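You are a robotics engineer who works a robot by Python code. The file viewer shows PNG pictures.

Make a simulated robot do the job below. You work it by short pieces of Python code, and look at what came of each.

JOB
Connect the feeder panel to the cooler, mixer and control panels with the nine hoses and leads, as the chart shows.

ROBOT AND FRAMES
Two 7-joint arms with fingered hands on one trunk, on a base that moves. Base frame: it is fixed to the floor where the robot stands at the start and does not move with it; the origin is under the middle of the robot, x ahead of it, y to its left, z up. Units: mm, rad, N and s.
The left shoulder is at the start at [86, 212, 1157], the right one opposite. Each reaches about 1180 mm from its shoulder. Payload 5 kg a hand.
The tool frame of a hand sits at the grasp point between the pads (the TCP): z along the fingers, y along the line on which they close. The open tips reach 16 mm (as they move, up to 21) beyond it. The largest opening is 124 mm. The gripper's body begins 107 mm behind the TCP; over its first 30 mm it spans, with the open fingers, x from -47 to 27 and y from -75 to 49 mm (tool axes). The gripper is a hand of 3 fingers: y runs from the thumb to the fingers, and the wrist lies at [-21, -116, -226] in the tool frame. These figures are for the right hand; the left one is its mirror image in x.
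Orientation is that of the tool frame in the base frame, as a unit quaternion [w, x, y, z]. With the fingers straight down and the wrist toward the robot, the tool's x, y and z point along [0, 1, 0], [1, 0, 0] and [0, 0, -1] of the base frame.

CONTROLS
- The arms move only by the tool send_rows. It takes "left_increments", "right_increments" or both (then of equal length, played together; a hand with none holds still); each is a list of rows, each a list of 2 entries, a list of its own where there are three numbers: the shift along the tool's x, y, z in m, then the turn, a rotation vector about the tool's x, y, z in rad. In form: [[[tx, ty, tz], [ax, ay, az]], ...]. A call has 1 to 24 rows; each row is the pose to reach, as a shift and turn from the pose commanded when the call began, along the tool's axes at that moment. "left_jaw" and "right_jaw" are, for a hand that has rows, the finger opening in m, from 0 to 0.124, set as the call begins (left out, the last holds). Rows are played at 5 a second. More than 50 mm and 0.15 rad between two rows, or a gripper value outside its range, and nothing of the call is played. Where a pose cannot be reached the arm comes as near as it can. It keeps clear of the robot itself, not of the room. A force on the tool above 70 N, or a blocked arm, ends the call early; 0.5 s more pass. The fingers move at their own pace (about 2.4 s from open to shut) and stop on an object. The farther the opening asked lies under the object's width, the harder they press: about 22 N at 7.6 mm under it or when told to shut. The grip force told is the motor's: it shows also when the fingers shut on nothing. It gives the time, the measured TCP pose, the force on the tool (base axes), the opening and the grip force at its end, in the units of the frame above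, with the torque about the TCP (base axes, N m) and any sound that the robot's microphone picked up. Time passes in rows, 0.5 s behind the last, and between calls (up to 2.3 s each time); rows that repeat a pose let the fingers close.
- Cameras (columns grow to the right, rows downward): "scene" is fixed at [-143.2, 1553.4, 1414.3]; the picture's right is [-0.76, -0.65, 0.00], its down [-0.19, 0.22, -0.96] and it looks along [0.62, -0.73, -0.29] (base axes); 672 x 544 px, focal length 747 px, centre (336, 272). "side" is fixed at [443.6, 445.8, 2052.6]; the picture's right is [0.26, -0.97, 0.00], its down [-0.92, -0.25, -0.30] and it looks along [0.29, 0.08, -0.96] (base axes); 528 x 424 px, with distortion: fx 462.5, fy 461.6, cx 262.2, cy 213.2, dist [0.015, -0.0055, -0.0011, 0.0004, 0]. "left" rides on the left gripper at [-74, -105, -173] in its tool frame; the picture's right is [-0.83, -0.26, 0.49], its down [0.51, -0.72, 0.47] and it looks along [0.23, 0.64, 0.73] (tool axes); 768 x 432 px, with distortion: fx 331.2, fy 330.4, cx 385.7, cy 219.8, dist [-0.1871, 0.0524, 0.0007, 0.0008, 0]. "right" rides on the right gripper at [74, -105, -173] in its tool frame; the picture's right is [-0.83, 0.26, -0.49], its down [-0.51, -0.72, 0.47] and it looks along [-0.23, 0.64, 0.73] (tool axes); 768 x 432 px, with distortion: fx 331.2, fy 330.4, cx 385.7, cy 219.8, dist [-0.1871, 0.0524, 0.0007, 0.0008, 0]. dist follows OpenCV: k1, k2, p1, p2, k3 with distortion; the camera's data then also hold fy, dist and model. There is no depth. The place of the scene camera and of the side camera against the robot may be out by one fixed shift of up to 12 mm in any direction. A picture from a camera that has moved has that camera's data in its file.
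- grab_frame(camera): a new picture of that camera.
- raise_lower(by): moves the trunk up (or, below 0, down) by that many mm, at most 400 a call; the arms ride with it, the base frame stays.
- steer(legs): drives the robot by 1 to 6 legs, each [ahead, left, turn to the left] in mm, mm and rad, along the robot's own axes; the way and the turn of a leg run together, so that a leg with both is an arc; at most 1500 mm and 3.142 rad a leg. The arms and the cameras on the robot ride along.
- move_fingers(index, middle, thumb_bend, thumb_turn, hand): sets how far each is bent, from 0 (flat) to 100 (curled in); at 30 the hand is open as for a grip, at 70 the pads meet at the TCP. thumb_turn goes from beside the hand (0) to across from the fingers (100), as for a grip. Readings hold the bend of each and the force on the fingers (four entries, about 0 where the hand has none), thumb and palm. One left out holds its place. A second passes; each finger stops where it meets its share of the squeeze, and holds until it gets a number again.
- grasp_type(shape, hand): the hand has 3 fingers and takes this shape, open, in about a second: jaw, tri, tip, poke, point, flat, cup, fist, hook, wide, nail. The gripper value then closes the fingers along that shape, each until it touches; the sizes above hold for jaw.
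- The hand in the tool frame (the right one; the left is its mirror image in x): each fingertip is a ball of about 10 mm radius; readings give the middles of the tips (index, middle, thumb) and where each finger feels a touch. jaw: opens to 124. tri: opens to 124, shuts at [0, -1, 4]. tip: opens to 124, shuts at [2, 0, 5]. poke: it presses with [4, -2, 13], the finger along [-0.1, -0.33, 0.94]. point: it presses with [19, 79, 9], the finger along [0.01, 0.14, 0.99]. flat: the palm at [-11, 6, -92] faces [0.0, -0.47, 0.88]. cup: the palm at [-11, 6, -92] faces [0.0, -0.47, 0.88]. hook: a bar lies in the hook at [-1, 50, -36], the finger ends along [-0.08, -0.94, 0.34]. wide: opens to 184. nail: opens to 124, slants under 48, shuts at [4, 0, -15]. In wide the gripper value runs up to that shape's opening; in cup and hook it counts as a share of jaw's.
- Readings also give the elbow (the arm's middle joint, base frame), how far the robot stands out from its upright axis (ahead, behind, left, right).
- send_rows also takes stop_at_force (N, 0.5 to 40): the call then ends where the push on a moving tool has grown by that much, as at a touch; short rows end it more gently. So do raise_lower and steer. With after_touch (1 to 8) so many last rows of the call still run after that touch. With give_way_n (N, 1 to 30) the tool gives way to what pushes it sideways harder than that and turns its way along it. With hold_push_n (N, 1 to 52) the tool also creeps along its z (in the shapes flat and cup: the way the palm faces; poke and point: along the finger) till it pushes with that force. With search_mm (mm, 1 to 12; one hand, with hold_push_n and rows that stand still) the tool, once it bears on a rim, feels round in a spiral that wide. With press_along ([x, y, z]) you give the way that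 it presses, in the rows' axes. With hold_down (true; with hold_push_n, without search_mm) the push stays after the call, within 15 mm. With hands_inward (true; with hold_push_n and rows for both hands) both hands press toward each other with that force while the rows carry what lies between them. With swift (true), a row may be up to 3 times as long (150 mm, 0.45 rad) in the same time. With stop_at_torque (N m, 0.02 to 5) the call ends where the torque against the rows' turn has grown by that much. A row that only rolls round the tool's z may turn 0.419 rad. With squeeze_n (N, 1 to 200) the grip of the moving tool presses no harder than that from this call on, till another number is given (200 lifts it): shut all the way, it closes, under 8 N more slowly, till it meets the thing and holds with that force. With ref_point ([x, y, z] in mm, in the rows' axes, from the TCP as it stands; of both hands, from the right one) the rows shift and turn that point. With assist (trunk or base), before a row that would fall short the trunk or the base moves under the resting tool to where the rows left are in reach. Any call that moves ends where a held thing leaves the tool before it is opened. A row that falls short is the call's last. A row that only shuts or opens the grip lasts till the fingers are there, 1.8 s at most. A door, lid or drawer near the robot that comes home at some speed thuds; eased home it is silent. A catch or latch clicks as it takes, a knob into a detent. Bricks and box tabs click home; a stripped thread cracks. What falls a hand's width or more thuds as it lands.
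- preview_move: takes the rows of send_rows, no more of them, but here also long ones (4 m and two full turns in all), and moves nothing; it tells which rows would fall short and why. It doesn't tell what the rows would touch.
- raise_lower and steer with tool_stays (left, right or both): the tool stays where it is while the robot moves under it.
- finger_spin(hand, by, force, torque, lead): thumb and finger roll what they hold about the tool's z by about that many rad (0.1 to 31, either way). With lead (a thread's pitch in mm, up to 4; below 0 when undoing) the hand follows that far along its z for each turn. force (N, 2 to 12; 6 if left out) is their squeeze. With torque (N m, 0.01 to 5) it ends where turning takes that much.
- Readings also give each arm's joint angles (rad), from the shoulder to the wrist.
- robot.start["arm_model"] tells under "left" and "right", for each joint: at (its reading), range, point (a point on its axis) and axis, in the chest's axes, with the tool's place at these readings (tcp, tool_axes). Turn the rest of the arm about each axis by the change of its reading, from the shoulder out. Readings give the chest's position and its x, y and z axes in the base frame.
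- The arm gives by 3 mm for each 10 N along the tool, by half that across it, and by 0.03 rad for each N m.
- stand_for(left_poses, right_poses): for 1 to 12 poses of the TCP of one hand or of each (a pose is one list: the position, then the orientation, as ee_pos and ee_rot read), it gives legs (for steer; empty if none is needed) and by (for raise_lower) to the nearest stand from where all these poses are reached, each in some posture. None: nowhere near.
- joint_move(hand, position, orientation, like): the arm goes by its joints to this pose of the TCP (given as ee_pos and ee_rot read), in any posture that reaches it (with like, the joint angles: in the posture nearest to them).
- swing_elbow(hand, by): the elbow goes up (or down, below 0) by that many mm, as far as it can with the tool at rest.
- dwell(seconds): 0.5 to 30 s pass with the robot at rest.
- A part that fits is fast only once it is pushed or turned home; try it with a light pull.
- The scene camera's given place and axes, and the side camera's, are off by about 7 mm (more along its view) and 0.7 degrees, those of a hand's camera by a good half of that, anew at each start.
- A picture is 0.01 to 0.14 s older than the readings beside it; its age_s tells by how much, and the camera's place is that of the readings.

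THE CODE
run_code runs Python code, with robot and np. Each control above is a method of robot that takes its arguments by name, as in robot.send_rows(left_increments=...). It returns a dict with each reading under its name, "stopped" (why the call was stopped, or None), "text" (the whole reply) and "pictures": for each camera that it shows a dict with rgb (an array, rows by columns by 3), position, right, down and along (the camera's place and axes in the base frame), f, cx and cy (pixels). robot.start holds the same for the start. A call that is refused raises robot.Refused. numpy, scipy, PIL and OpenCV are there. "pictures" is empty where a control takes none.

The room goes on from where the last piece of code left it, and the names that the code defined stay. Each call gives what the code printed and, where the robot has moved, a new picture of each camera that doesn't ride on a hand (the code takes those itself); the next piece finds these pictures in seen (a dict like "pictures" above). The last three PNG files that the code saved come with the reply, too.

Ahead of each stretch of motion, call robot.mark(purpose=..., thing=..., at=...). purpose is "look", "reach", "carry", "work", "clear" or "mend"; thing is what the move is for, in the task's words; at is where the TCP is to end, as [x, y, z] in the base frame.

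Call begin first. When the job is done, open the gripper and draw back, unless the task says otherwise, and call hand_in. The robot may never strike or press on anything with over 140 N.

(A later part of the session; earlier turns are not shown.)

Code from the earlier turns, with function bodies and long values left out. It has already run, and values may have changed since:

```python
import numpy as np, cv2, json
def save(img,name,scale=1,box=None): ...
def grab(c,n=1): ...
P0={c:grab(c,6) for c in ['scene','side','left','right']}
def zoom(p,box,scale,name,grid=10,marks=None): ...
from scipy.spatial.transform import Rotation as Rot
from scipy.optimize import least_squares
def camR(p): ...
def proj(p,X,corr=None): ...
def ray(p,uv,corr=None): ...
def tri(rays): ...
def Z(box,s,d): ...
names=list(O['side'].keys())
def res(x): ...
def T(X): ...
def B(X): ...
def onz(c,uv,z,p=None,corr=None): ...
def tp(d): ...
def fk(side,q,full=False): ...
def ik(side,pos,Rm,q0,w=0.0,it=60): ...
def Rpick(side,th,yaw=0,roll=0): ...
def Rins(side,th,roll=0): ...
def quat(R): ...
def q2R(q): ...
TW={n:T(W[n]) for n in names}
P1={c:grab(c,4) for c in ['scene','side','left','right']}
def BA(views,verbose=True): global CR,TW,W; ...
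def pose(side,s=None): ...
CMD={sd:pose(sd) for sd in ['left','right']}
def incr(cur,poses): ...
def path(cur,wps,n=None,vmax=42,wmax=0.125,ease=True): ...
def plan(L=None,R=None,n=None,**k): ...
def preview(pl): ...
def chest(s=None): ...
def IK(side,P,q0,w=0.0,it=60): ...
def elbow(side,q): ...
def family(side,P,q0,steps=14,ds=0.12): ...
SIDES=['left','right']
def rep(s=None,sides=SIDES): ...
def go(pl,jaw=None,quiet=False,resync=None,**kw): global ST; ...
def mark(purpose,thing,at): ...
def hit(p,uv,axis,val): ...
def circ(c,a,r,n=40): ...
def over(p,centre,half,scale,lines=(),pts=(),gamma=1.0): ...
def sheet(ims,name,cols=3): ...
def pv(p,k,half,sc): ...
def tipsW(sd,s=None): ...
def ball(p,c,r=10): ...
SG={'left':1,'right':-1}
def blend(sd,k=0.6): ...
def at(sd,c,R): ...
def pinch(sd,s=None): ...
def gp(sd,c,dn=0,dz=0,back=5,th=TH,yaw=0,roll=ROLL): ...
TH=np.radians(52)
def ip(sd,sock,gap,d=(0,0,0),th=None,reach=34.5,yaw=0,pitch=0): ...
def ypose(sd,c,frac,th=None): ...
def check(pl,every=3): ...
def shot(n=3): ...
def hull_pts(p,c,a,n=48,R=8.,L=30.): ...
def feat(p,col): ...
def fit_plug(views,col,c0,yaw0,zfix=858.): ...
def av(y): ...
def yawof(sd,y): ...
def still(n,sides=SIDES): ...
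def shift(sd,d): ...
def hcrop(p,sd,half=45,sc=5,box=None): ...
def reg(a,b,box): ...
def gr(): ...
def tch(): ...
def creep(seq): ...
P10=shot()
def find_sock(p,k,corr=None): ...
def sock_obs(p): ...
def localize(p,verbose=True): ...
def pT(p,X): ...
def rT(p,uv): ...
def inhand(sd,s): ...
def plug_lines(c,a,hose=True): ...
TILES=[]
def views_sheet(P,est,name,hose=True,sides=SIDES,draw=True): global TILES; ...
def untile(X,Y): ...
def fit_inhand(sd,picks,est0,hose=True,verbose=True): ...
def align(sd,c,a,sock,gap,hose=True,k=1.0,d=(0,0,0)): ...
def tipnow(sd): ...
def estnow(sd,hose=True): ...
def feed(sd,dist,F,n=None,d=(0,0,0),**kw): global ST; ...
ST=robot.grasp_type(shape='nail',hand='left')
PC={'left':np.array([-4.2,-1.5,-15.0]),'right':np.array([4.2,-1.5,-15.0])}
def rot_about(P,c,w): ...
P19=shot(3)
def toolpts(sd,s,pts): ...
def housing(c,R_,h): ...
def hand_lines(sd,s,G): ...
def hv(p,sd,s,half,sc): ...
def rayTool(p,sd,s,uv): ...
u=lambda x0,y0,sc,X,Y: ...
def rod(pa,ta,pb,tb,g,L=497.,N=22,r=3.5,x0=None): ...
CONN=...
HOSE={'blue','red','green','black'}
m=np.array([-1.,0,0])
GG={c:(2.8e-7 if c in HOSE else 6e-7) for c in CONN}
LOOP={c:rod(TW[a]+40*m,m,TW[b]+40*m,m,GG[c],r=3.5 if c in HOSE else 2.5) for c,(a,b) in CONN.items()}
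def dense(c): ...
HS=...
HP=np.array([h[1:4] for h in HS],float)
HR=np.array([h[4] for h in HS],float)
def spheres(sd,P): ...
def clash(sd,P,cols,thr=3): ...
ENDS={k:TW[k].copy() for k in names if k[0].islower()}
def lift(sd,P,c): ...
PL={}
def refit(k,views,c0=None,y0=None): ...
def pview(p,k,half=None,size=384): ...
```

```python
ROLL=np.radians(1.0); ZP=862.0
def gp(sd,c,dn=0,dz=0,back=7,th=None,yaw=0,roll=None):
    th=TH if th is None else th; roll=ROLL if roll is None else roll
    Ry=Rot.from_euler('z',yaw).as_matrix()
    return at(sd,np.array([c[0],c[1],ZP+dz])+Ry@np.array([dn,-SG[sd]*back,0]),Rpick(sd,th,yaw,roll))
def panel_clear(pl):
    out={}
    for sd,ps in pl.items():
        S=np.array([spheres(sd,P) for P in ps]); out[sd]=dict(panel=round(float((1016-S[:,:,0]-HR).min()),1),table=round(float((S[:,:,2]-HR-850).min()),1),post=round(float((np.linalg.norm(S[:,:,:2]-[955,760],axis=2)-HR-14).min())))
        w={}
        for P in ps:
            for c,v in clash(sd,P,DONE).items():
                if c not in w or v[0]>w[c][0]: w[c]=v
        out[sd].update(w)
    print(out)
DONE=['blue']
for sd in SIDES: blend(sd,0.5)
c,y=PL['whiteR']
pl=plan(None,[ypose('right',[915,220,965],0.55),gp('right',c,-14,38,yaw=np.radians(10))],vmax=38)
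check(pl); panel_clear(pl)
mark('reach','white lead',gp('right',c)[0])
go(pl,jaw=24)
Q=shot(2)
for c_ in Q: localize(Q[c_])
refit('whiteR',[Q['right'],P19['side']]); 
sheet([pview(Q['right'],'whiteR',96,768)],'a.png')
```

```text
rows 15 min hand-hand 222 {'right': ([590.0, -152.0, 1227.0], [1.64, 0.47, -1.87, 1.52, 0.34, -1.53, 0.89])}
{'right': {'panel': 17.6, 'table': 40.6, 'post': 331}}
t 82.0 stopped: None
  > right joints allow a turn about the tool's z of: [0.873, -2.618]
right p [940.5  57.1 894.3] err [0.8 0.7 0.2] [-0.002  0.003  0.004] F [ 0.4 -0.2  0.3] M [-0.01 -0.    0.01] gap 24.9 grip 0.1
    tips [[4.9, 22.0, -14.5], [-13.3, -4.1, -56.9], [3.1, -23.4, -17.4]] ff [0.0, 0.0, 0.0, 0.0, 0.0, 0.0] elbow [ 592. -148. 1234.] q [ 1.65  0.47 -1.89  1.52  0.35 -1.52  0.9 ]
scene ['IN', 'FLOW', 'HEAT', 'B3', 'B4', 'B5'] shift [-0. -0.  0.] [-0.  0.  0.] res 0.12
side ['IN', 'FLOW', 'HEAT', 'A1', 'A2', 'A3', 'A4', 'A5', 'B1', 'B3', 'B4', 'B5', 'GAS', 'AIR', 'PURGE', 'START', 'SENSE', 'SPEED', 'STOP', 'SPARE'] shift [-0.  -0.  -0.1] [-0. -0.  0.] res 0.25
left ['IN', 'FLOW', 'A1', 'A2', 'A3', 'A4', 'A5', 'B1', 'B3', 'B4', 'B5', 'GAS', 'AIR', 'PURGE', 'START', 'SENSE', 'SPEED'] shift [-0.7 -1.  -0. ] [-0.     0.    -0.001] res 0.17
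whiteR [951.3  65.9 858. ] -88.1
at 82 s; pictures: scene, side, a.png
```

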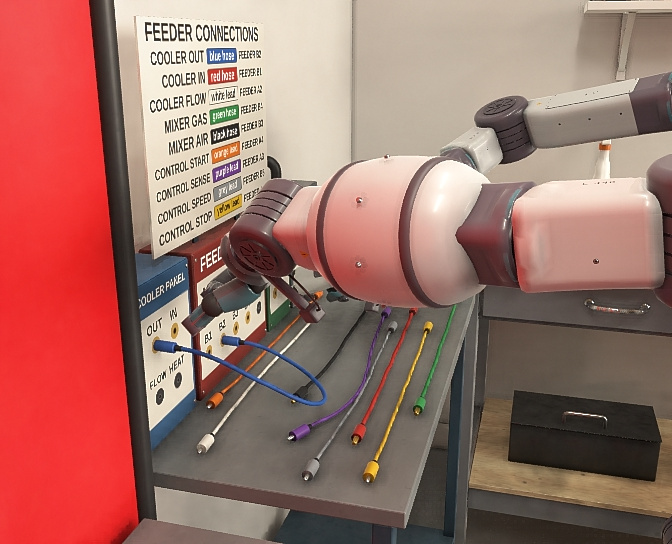

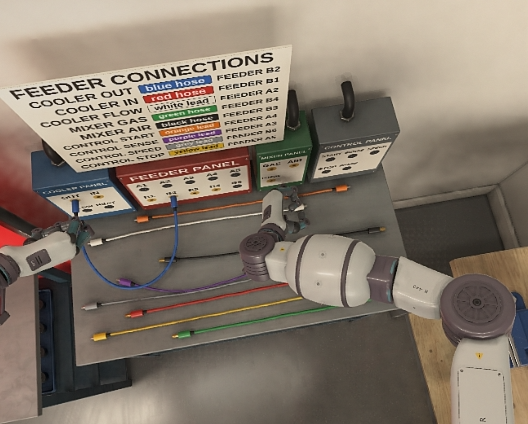

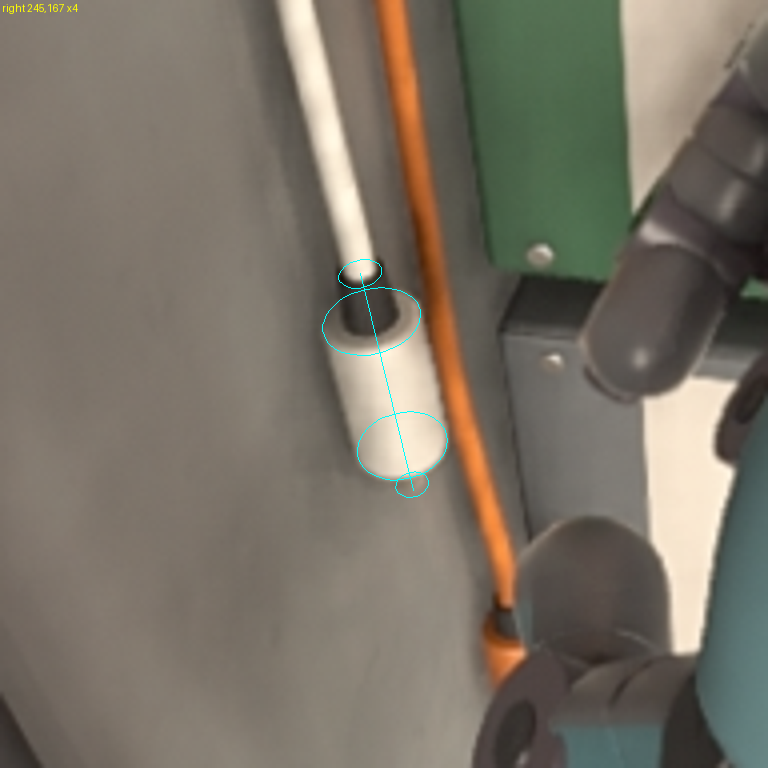

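```python
blend('right',0.5); c,y=PL['whiteR']; Y10=np.radians(10)
a=plan(None,[gp('right',c,-3,19,yaw=Y10),gp('right',c,-2,3.5,yaw=Y10)],n=4)['right']
b=path(a[-1],[gp('right',c,-8,1.5,yaw=np.radians(7)),gp('right',c,-15,-0.3,yaw=np.radians(3))],3)
panel_clear({'right':a+b}); go({'right':a+b}); tch(); print(pinch('right').round(1))
Q=shot(1); sheet([hcrop(Q['right'],'right',60,6),over(Q['side'],c,24,15)],'a.png')
```

```text
{'right': {'panel': 5.1, 'table': 2.3, 'post': 486}}
t 83.8 stopped: None
  > right joints allow a turn about the tool's z of: [0.873, -2.269]
right p [939.4  56.5 854.5] err [ 1.1 -1.3 -1.3] [ 0.002 -0.003 -0.   ] F [0.2 0.1 0.8] M [-0.01 -0.   -0.01] gap 24.9 grip 0.0
    tips [[4.9, 22.0, -14.5], [-13.3, -4.1, -56.9], [3.1, -23.4, -17.4]] ff [0.1, 0.1, 0.0, 0.0, 0.0, 0.1] elbow [ 595. -119. 1202.] q [ 1.58  0.4  -1.87  1.39  0.36 -1.57  0.96]
touch None None
[937.1  70.7 860.4]
at 84 s; pictures: scene, side, a.png
```

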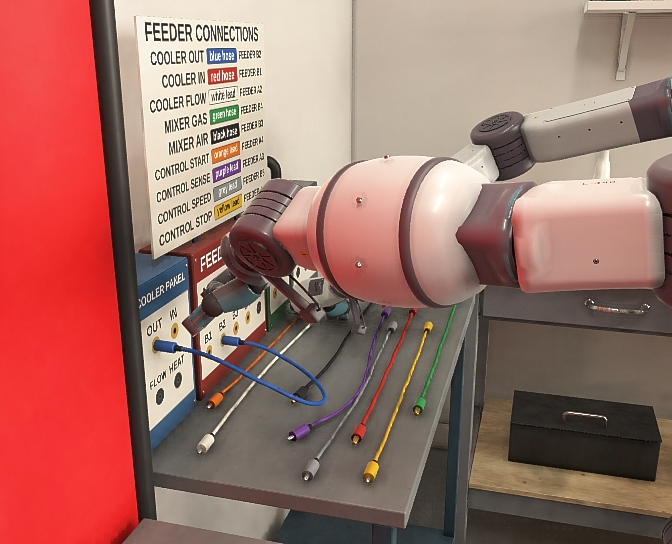

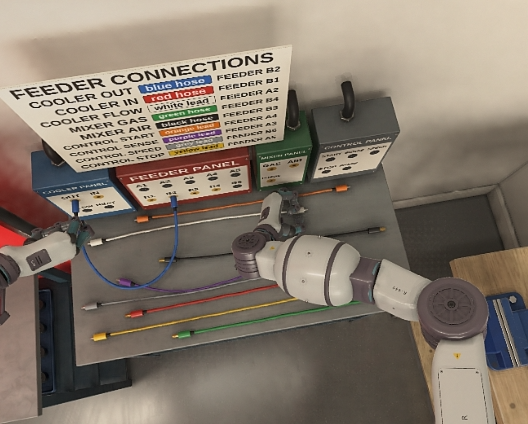

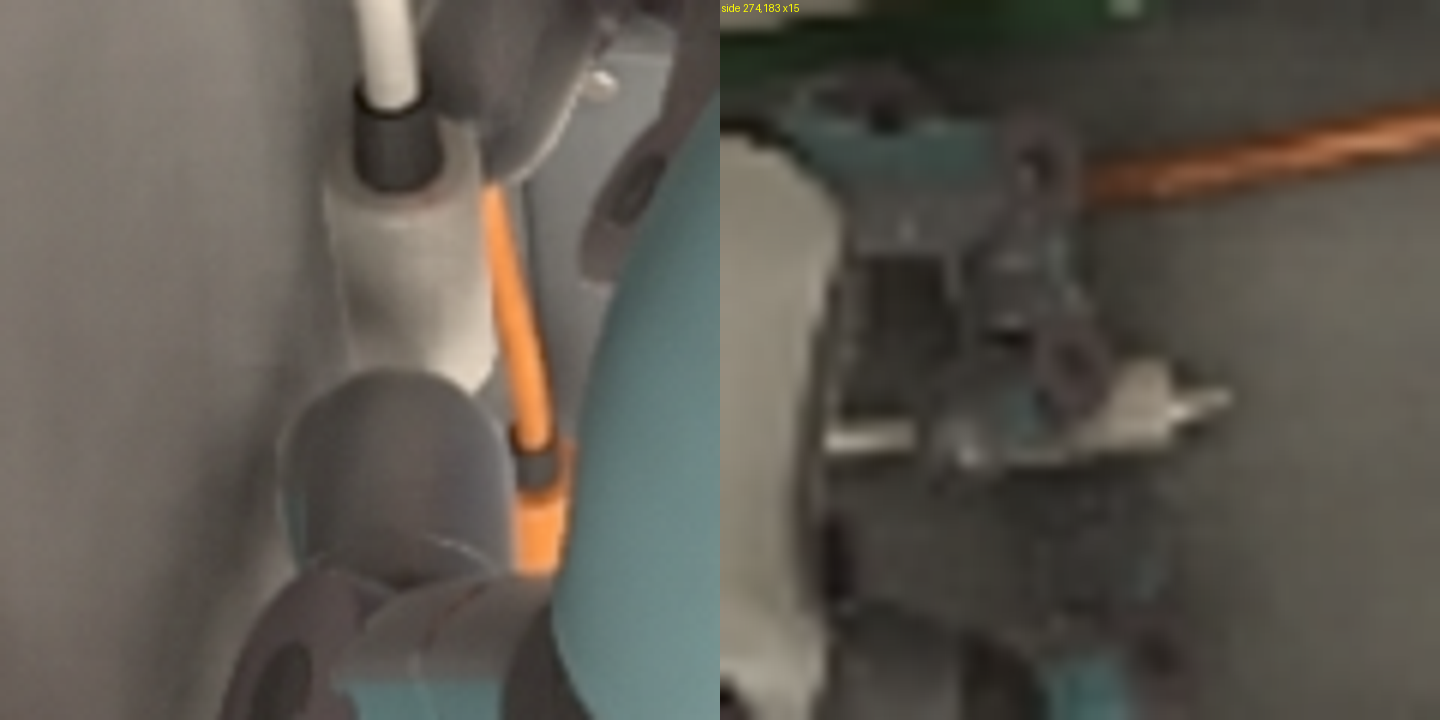

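```python
def touchdown(sd,depth=5,F=2.0):
    c0=CMD[sd]; p0=pose(sd)[0]; n=int(np.ceil(depth/1.7))
    r=go({sd:[(c0[0]-[0,0,depth*(i+1)/n],c0[1]) for i in range(n)]},stop_at_force=F,resync=False,quiet=True)
    if r['stopped']:
        import re; k=int(re.search(r'row (\d+)',r['stopped']).group(1))
        dz=0.5*(pose(sd)[0][2]-p0[2])+0.5*min(0,-(depth*k/n-3.0)); CMD[sd]=(c0[0]+[0,0,min(dz,0)],c0[1])
    print(sd,'touchdown',r['stopped'] and r['stopped'][:18],'pinch',pinch(sd).round(1),'dz',round(pose(sd)[0][2]-p0[2],1),'F',T(ST[sd+'_wrist_force']).round(1),ST[sd+'_finger forces'],ST.get(sd+'_touch'))
touchdown('right')
go(still(4,['right']),jaw=0,squeeze_n=14); tch()
Q=shot(1); sheet([hcrop(Q['right'],'right',60,6),over(Q['side'],c,24,15)],'a.png')
```

```text
right touchdown stopped in row 3 ( pinch [936.5  72.4 860.1] dz -0.3 F [-0.5  0.4  0.6] [0.0, 0.1, 0.0, 0.0, 1.0, 0.1] [None, None, [10.0, -16.2, -6.2]]
t 86.1 stopped: None
  > right joints allow a turn about the tool's z of: [0.873, -2.269]
right p [939.1  57.6 854.3] err [ 0.8 -0.2 -0.4] [ 0.002 -0.005 -0.001] F [0.8 0.2 2. ] M [ 0.05 -0.03  0.01] gap 11.1 grip 11.3
    tips [[6.0, 12.7, -14.1], [-12.9, -4.9, -61.7], [3.1, -17.1, -17.1]] ff [10.6, 0.0, 0.0, 0.0, 8.3, 0.0] elbow [ 595. -118. 1202.] q [ 1.58  0.4  -1.86  1.39  0.36 -1.57  0.96]
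touch None [[5.6, 6.0, -12.1], None, [1.0, -9.0, -11.6]]
at 86 s; pictures: scene, side, a.png
```

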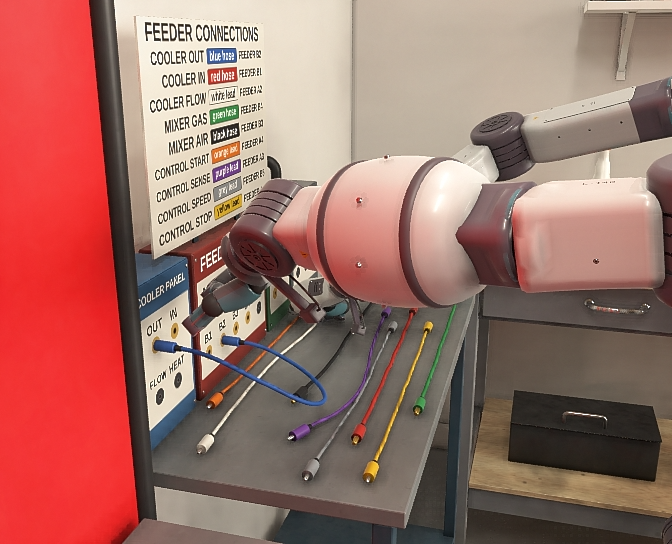

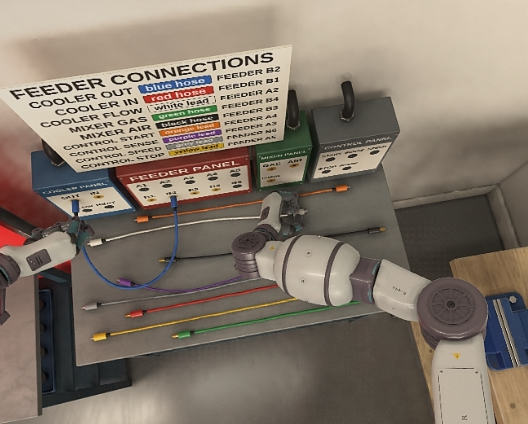

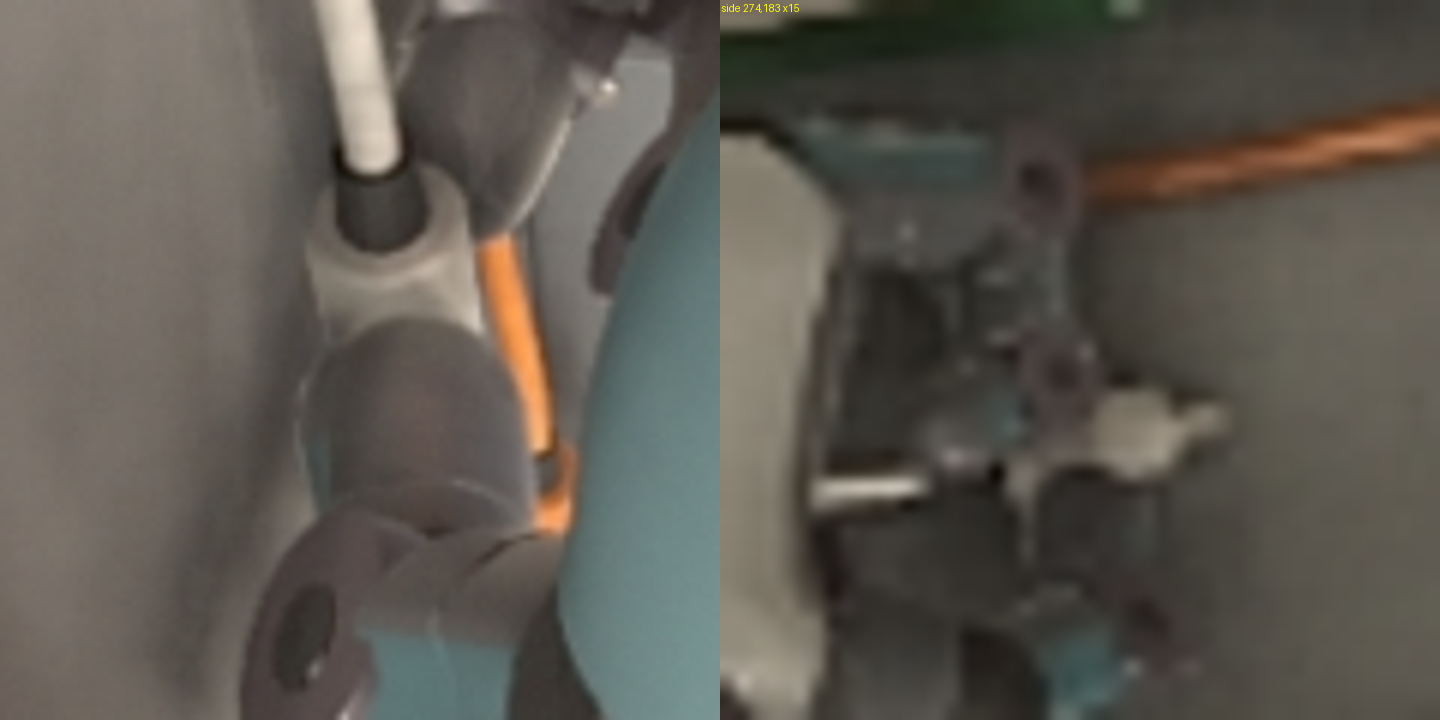

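```python
ZP=860.7; TH58=np.radians(58)
blend('left',0.5)
pl=plan([ypose('left',[900,480,1060],0.55,np.radians(55)),ypose('left',[895,335,1010],0.1,TH58),ypose('left',[905,305,925],0,TH58)],
        [ypose('right',[933,45,880],0),ypose('right',[918,-218,892],0)],vmax=33,wmax=0.12)
check(pl); panel_clear(pl)
mark('carry','white lead',pl['right'][-1][0])
go(pl,jaw={'left':26}); tch()
Q=shot(2)
for c_ in Q: localize(Q[c_])
save(Q['left']['rgb'],'a.png',1.5); hcrop(Q['right'],'right',60,5).save('b.png')
```

```text
rows 19 min hand-hand 183 {'left': ([573.0, 523.0, 1110.0], [1.35, 0.21, -1.44, 1.36, -0.0, -1.89, 0.62]), 'right': ([493.0, -304.0, 1253.0], [1.65, 0.86, -1.91, 1.53, 0.31, -1.32, 0.89])}
{'left': {'panel': 42.8, 'table': 65.6, 'post': 86}, 'right': {'panel': 13.6, 'table': 7.7, 'post': 491}}
t 90.5 stopped: None
  > left joints allow a turn about the tool's z of: [2.269, -1.396]
  > right joints allow a turn about the tool's z of: [1.396, -2.618]
left p [906.8 322.8 920. ] err [ 0.2  2.8 -0.6] [ 0.001  0.001 -0.003] F [0.3 0.2 0. ] M [-0.02 -0.    0.04] gap 27.3 grip 0.0
    tips [[-4.3, 23.9, -14.1], [13.0, -3.7, -56.2], [-3.0, -24.2, -17.1]] ff [0.0, 0.1, 0.0, 0.0, 0.0, 0.1] elbow [ 564.  523. 1099.] q [ 1.32  0.21 -1.4   1.36 -0.05 -1.89  0.59]
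right p [ 920.4 -232.   884.8] err [ 0.8  0.4 -1.3] [ 0.002 -0.001  0.003] F [ 0.5 -0.2  0.3] M [ 0.03  0.01 -0.02] gap 9.2 grip 5.9
    tips [[6.0, 12.7, -14.1], [-12.3, -4.0, -70.1], [3.1, -17.1, -17.1]] ff [4.9, 0.1, 0.0, 0.0, 4.8, 0.0] elbow [ 494. -304. 1251.] q [ 1.64  0.86 -1.89  1.53  0.3  -1.32  0.88]
touch None [[5.9, 6.0, -15.9], None, [4.7, -8.9, -12.7]]
scene ['IN', 'FLOW', 'HEAT', 'A1', 'A2', 'A3', 'A4', 'A5', 'B3', 'B4', 'B5', 'GAS', 'AIR', 'PURGE', 'START', 'SENSE', 'SPEED'] shift [ 0.   0.1 -0.1] [-0.  0.  0.] res 0.19
side ['IN', 'FLOW', 'HEAT', 'A1', 'A2', 'A3', 'A4', 'A5', 'B1', 'B3', 'B4', 'B5', 'GAS', 'AIR', 'PURGE', 'START', 'SENSE', 'SPEED', 'STOP', 'SPARE'] shift [-0. -0. -0.] [-0. -0.  0.] res 0.26
left ['A5', 'B4', 'B5'] shift [-0.2  0.8  0. ] [-0.001  0.    -0.001] res 0.06
right ['SPEED'] shift [ 0.1 -0.  -0.4] [ 0.    -0.001 -0.   ] res 0.01
at 91 s; pictures: scene, side, a.png, b.png
```

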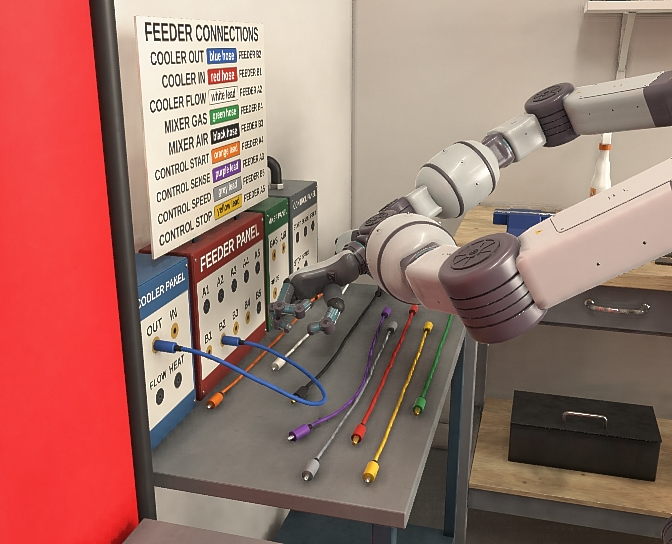

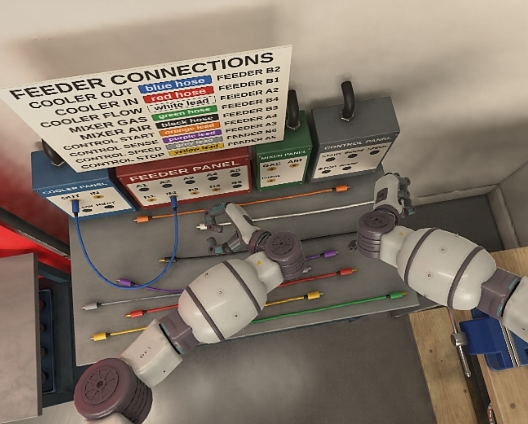

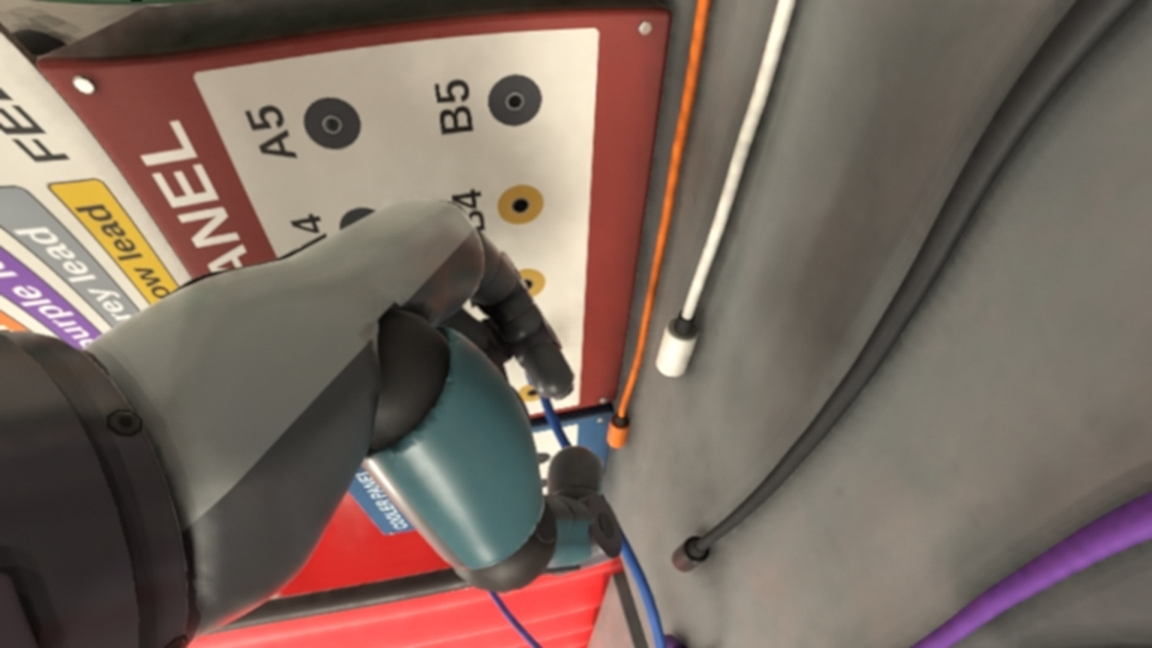

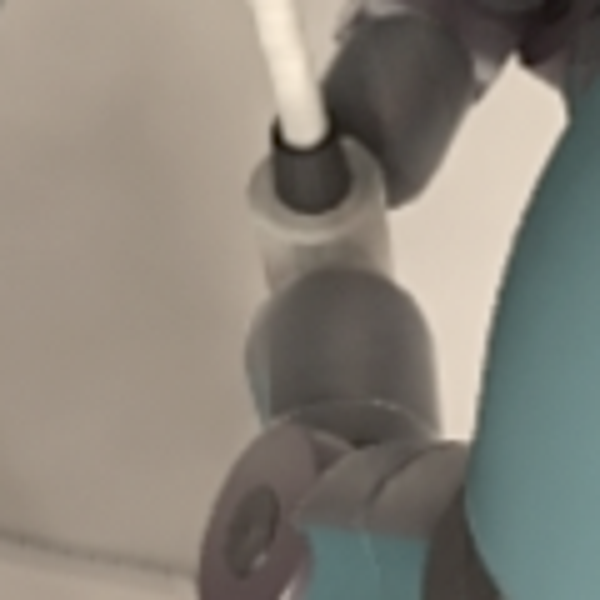

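```python
c,y=refit('whiteL',[Q['left'],Q['scene']],hit(Q['left'],(677/1.5,350/1.5),2,858),np.radians(88))
sheet([pview(Q['left'],'whiteL'),pview(Q['scene'],'whiteL')],'a.png')
blend('left',0.5)
kw=dict(th=TH58,yaw=yawof('left',y))
pl=plan([gp('left',c,-4,22,**kw),gp('left',c,0,8,**kw),gp('left',c,0,-0.3,**kw)],None,n=7); check(pl); panel_clear(pl)
```

```text
whiteL [942.9 329.2 858. ] 84.2
rows 7 min hand-hand 193 {'left': ([558.0, 522.0, 1084.0], [1.29, 0.21, -1.44, 1.23, -0.07, -1.67, 0.61])}
{'left': {'panel': 8.7, 'table': 1.0, 'post': 413}}
at 91 s; pictures: a.png
```

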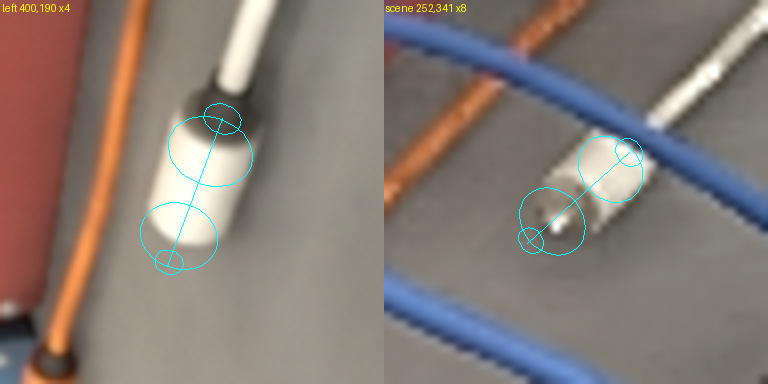

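```python
def psheet(items,name='a.png',cols=4):
    global TILES
    TILES=[];ims=[]
    for p,k in items:
        c,y=PL[k]; half={'side':16,'scene':24}.get(p['name'],48); uv=pT(p,c); TILES.append((p,int(round(uv[0]))-half,int(round(uv[1]))-half,384//(2*half))); ims.append(pview(p,k))
    sheet(ims,name,cols)
def pickfit(k,picks):
    hose=k[:-1] in HOSE; off={'tip':15+(16.3 if hose else 12.5),'front':15,'rear':-15,'sr':-25,'mid':0}; c0,y0=PL[k]
    obs=[(kk,)+untile(X,Y) for kk,X,Y in picks]
    def res(x):
        r=[]
        for kk,p,uv in obs: r+=list((pT(p,np.array([x[0],x[1],858.])+av(x[2])*off[kk])-uv)/{'scene':0.4,'side':0.3}.get(p['name'],1.0))
        return np.r_[r,(x[2]-y0)/0.15]
    s=least_squares(res,[c0[0],c0[1],y0]); PL[k]=(np.array([s.x[0],s.x[1],858.]),s.x[2]); print(k,PL[k][0].round(1),round(np.degrees(s.x[2]),1),s.fun.round(1)); return PL[k]
psheet([(Q['left'],'whiteL'),(Q['scene'],'whiteL')])
c,y=pickfit('whiteL',[('rear',222,120),('sr',234,84),('tip',556,226),('front',572,205)])
psheet([(Q['left'],'whiteL'),(Q['scene'],'whiteL')])
kw=dict(th=TH58,yaw=yawof('left',y))
pl=plan([gp('left',c,-4,22,**kw),gp('left',c,0,8,**kw),gp('left',c,0,-0.3,**kw)],None,n=7); check(pl); panel_clear(pl)
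mark('reach','white lead',pl['left'][-1][0])
go(pl); tch(); print(pinch('left'))
hcrop(grab('left'),'left',60,5).save('b.png')
```

```text
whiteL [941.5 319.6 858. ] 86.4 [-0.  -0.2 -0.1 -0.1 -0.9  0.5  1.1  0.   0.3]
rows 7 min hand-hand 190 {'left': ([560.0, 506.0, 1083.0], [1.29, 0.17, -1.43, 1.19, -0.07, -1.7, 0.62])}
{'left': {'panel': 8.6, 'table': 1.0, 'post': 424}}
t 92.4 stopped: None
  > left joints allow a turn about the tool's z of: [1.92, -1.222]
left p [943.4 326.4 856.6] err [-0.1 -1.1  0.6] [-0.001  0.001 -0.   ] F [0.7 0.5 0. ] M [-0.01  0.    0.01] gap 27.3 grip 0.0
    tips [[-4.3, 23.9, -14.1], [13.0, -3.7, -56.2], [-3.0, -24.2, -17.1]] ff [0.0, 0.1, 0.0, 0.0, 0.0, 0.0] elbow [ 559.  508. 1084.] q [ 1.29  0.17 -1.43  1.19 -0.07 -1.7   0.62]
touch None [[6.3, 6.0, -14.0], None, [3.3, -8.7, -13.1]]
[940.917 311.558 860.979]
at 92 s; pictures: scene, side, a.png, b.png
```

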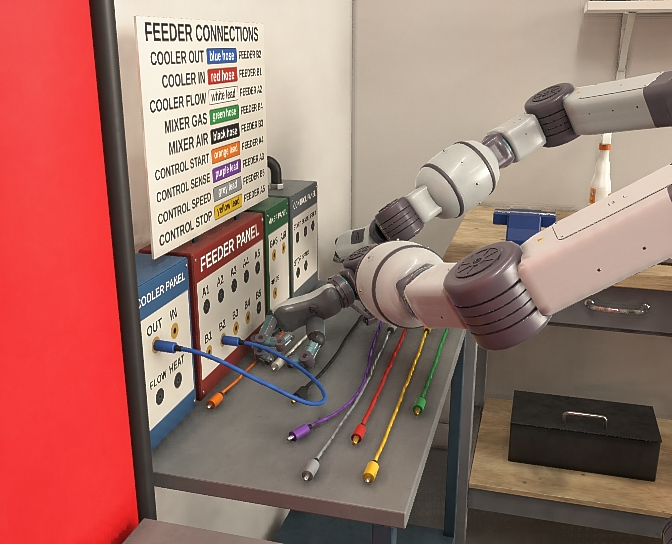

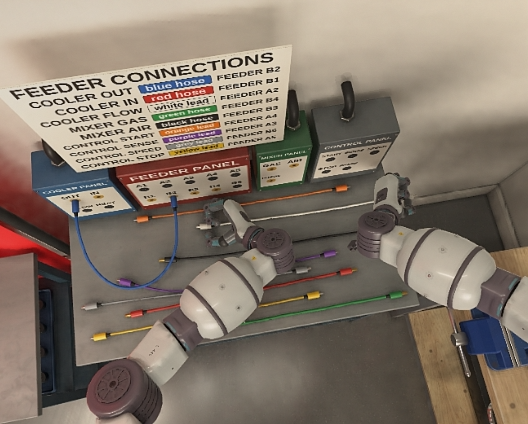

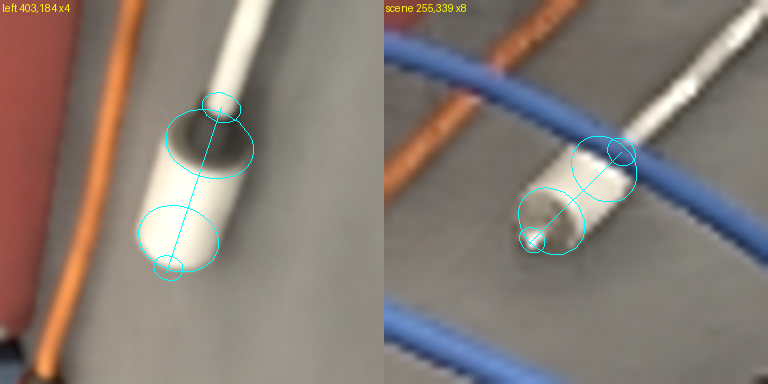

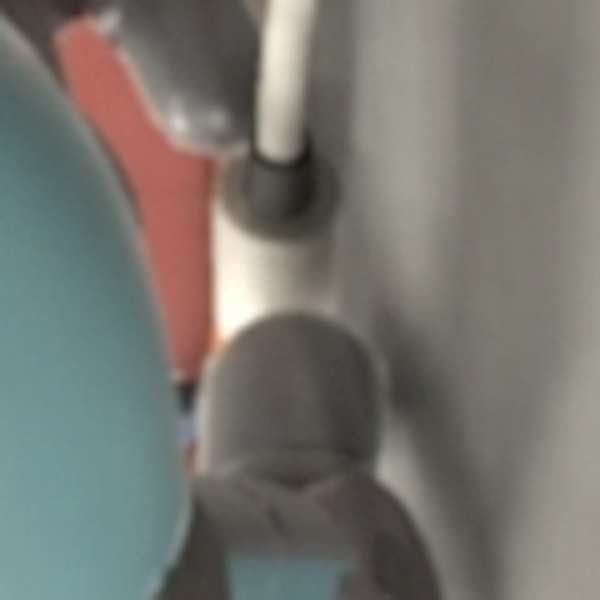

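```python
def close(sides,dz=-1.2,sq=14):
    pl={sd:[shift(sd,[0,0,dz[sd] if isinstance(dz,dict) else dz])]*4 for sd in sides}
    go(pl,jaw=0,squeeze_n=sq); tch()
close(['left'])
hcrop(grab('left'),'left',60,5).save('b.png')
print('side table corner',tri([rT(P1['right'],u(20,60,3.6,274,378)),rT(P1['left'],(622/1.5,296/1.5)),rT(P0['side'],(33.5,252.5))]).round())
def vline(obs):
    A=[];b=[]
    for p,uv in obs:
        C,v=rT(p,uv); nr=np.array([v[1],-v[0]]);nr/=np.linalg.norm(nr); A.append(nr); b.append(nr@C[:2])
    return np.linalg.lstsq(np.array(A),np.array(b),rcond=None)[0]
print('post',vline([(P1['right'],u(20,60,3.6,352,100)),(P0['scene'],(120,200)),(P10['right'],(450,78)),(P1['left'],(560/1.5,170/1.5))]).round())
def rp(sd,c,fr,th): return ypose(sd,c,fr,th)
WL=[rp('left',[935,322,890],0.04,TH58),rp('left',[865,440,990],0.45,TH58),rp('left',[825,570,985],0.85,TH58),rp('left',[845,650,925],1,TH58),rp('left',[915,650,890],1,TH58),rp('left',[958,617,893],1,TH58),rp('left',[962,609.3,924.5],1,TH58)]
WR=[rp('right',[916,-200,905],0.04,TH),rp('right',[880,-10,985],0.45,TH),rp('right',[860,210,1010],0.8,TH),rp('right',[880,330,1015],1,TH),rp('right',[925,375,1010],1,TH),rp('right',[952,386,1005],1,TH),rp('right',[961,387.5,1004.5],1,TH)]
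def plan2(L,R,ns):
    """both hands pass their waypoints at the same rows"""
    from scipy.interpolate import PchipInterpolator
    out={}; s=np.r_[0,np.cumsum(ns)]
    for sd,w in (('left',L),('right',R)):
        if w is None: continue
        cur=CMD[sd]; ps=np.array([cur[0]]+[x[0] for x in w]); rv=np.array([Rot.from_matrix(cur[1].T@R_).as_rotvec() for R_ in [cur[1]]+[x[1] for x in w]])
        f=PchipInterpolator(s,np.hstack([ps,rv]),axis=0); out[sd]=[(x[:3],cur[1]@Rot.from_rotvec(x[3:]).as_matrix()) for x in f(np.arange(1,s[-1]+1))]
        seq_=[cur]+out[sd]; print(sd,'max step',round(max(np.linalg.norm(a[0]-b[0]) for a,b in zip(seq_,seq_[1:])),1),round(max(Rot.from_matrix(a[1].T@b[1]).magnitude() for a,b in zip(seq_,seq_[1:])),3))
    return out
pl=plan2(WL,WR,[2,7,6,5,3,3,3]); check(pl); panel_clear(pl)
for i,P in enumerate(pl['left']): print(i,(P[0]+P[1]@PC['left']).round(),clash('left',P,DONE),spheres('left',P)[-1].round(),round(np.linalg.norm(P[0]-pl['right'][i][0])))
```

```text
t 93.7 stopped: None
  > left joints allow a turn about the tool's z of: [1.92, -1.222]
left p [943.  326.8 856.6] err [-0.5 -0.7  1.8] [-0.002 -0.002 -0.001] F [1.  0.1 3.8] M [-0.02 -0.04  0.  ] gap 9.9 grip 13.8
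    tips [[-5.0, 13.5, -13.9], [13.2, -3.6, -56.7], [-2.6, -18.3, -16.5]] ff [6.0, 0.1, 0.1, 0.0, 1.9, 0.0] elbow [ 558.  505. 1084.] q [ 1.29  0.17 -1.43  1.19 -0.07 -1.7   0.62]
touch [[-9.3, 8.0, -7.2], None, [-4.4, -8.9, -14.9]] [[6.0, 6.3, -15.6], None, [4.0, -9.0, -13.2]]
side table corner [954. 782. 844.]
post [978. 740.]
left max step 31.5 0.122
right max step 41.5 0.108
rows 29 min hand-hand 180 {'left': ([433.0, 840.0, 1280.0], [1.72, 1.0, -1.99, 1.39, 0.29, 0.32, -0.06]), 'right': ([624.0, -89.0, 1331.0], [1.88, 0.33, -2.0, 1.52, 0.36, -0.38, 0.33])}
{'left': {'panel': 11.0, 'table': 15.4, 'post': 51, 'blue': (11, 'palm', 138)}, 'right': {'panel': 31.2, 'table': 38.5, 'post': 291}}
0 [939. 316. 875.] {} [817. 143. 899.] 557
1 [935. 322. 890.] {} [813. 149. 914.] 552
2 [929. 331. 907.] {} [803. 161. 930.] 544
3 [920. 344. 925.] {} [783. 182. 949.] 535
4 [909. 361. 944.] {} [758. 212. 968.] 524
5 [897. 379. 962.] {} [730. 249. 986.] 512
6 [885. 400. 976.] {} [ 704.  290. 1000.] 498
7 [874. 420. 986.] {} [ 681.  333. 1010.] 485
8 [865. 440. 990.] {} [ 663.  375. 1014.] 471
9 [856. 460. 990.] {} [ 649.  417. 1014.] 455
10 [847. 483. 989.] {} [ 636.  463. 1013.] 437
11 [839. 506. 989.] {} [ 627.  511. 1013.] 417
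12 [832. 528. 988.] {} [ 622.  558. 1012.] 399
13 [827. 550. 986.] {} [ 621.  600. 1010.] 381
14 [825. 570. 985.] {} [ 623.  636. 1009.] 367
15 [826. 590. 980.] {} [ 629.  669. 1004.] 358
16 [828. 611. 968.] {} [637. 702. 992.] 352
17 [833. 631. 954.] {} [646. 732. 978.] 348
18 [838. 645. 939.] {} [656. 753. 963.] 342
19 [845. 650. 925.] {} [664. 761. 949.] 331
20 [862. 650. 911.] {} [682. 761. 935.] 317
21 [891. 650. 896.] {} [710. 761. 920.] 305
22 [915. 650. 890.] {'blue': (0, 'mMCP', 158)} [734. 761. 914.] 297
23 [933. 642. 890.] {'blue': (-2, 'mMCP', 150)} [753. 753. 914.] 284
24 [950. 627. 891.] {'blue': (5, 'palm', 138)} [769. 738. 915.] 266
25 [958. 617. 893.] {'blue': (7, 'palm', 133)} [777. 728. 917.] 253
26 [960. 613. 899.] {'blue': (9, 'palm', 129)} [779. 724. 923.] 247
27 [962. 610. 910.] {'blue': (9, 'palm', 125)} [781. 721. 934.] 239
28 [962. 609. 925.] {'blue': (11, 'palm', 138)} [781. 720. 948.] 232
at 94 s; pictures: scene, side, b.png
```

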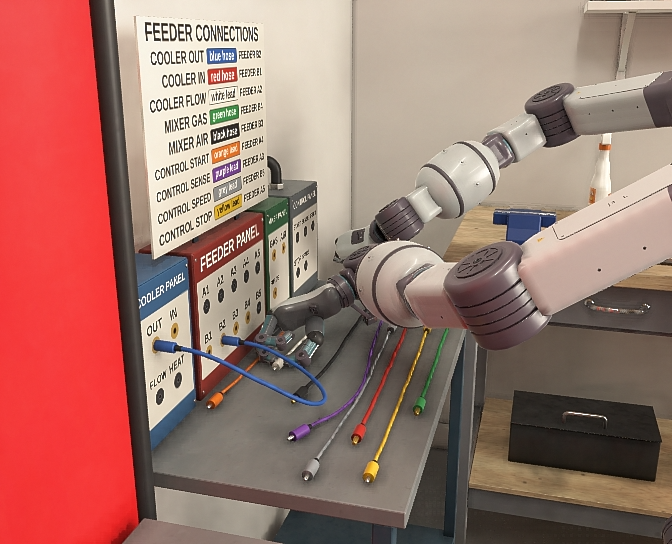

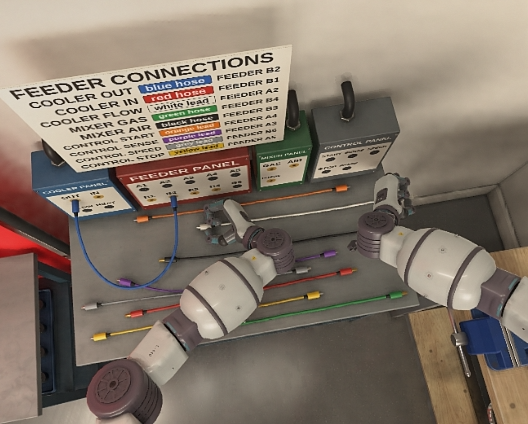

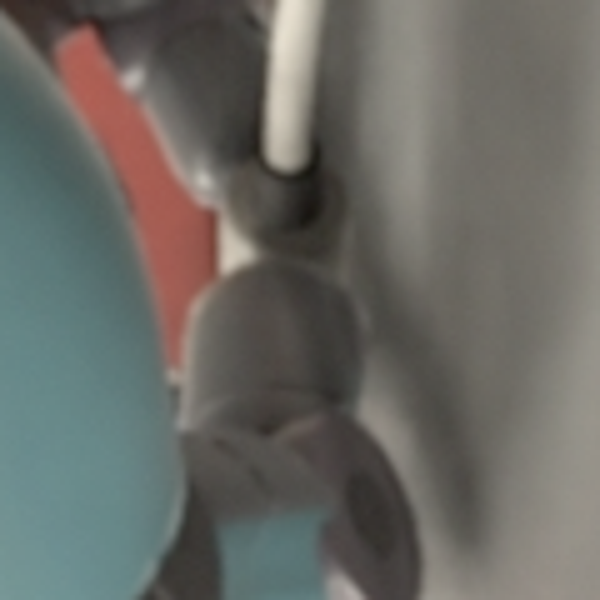

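```python
POST=np.array([978,740.])
mark('carry','white lead',pl['left'][-1][0])
p1={sd:pl[sd][:23] for sd in SIDES}; p2={sd:pl[sd][23:] for sd in SIDES}
print(preview(p1).split('\n')[0])
go(p1); tch()
Q=shot(2)
sheet([hcrop(Q[sd],sd,60,4) for sd in SIDES],'a.png'); zoom(Q['scene'],(120,250,420,500),4,'b.png'); save(Q['right']['rgb'],'c.png',1.5)
```

```text
every row is in reach
t 99.7 stopped: None
  > left joints allow a turn about the tool's z of: [3.142, -6.283]
  > right joints allow a turn about the tool's z of: [4.014, -0.524]
left p [929.6 646.3 885.7] err [-0.3 -2.1  0.1] [ 0.004  0.    -0.001] F [0.5 0.6 0.5] M [0.02 0.05 0.02] gap 8.4 grip 6.3
    tips [[-6.1, 13.5, -13.8], [13.3, -3.5, -71.4], [-2.8, -16.7, -17.1]] ff [5.9, 0.1, 0.1, 0.1, 5.6, 0.0] elbow [ 388.  863. 1262.] q [ 1.61  1.09 -1.91  1.43  0.28  0.35 -0.13]
right p [ 941.8  376.4 1003. ] err [ 2.4 -0.2 -1.1] [-0.003 -0.003 -0.   ] F [ 0.8 -0.4 -1. ] M [-0.01 -0.   -0.02] gap 7.9 grip 6.2
    tips [[5.7, 12.8, -14.0], [-13.5, -2.7, -70.3], [2.9, -17.1, -16.7]] ff [6.3, 0.0, 0.0, 0.0, 5.9, 0.1] elbow [ 616. -119. 1329.] q [ 1.88  0.39 -1.99  1.64  0.31 -0.45  0.35]
touch [[-6.4, 5.9, -14.4], None, [-6.0, -9.7, -14.9]] [[6.0, 5.4, -14.3], None, [3.8, -9.2, -12.1]]
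at 100 s; pictures: scene, side, a.png, b.png, c.png
```

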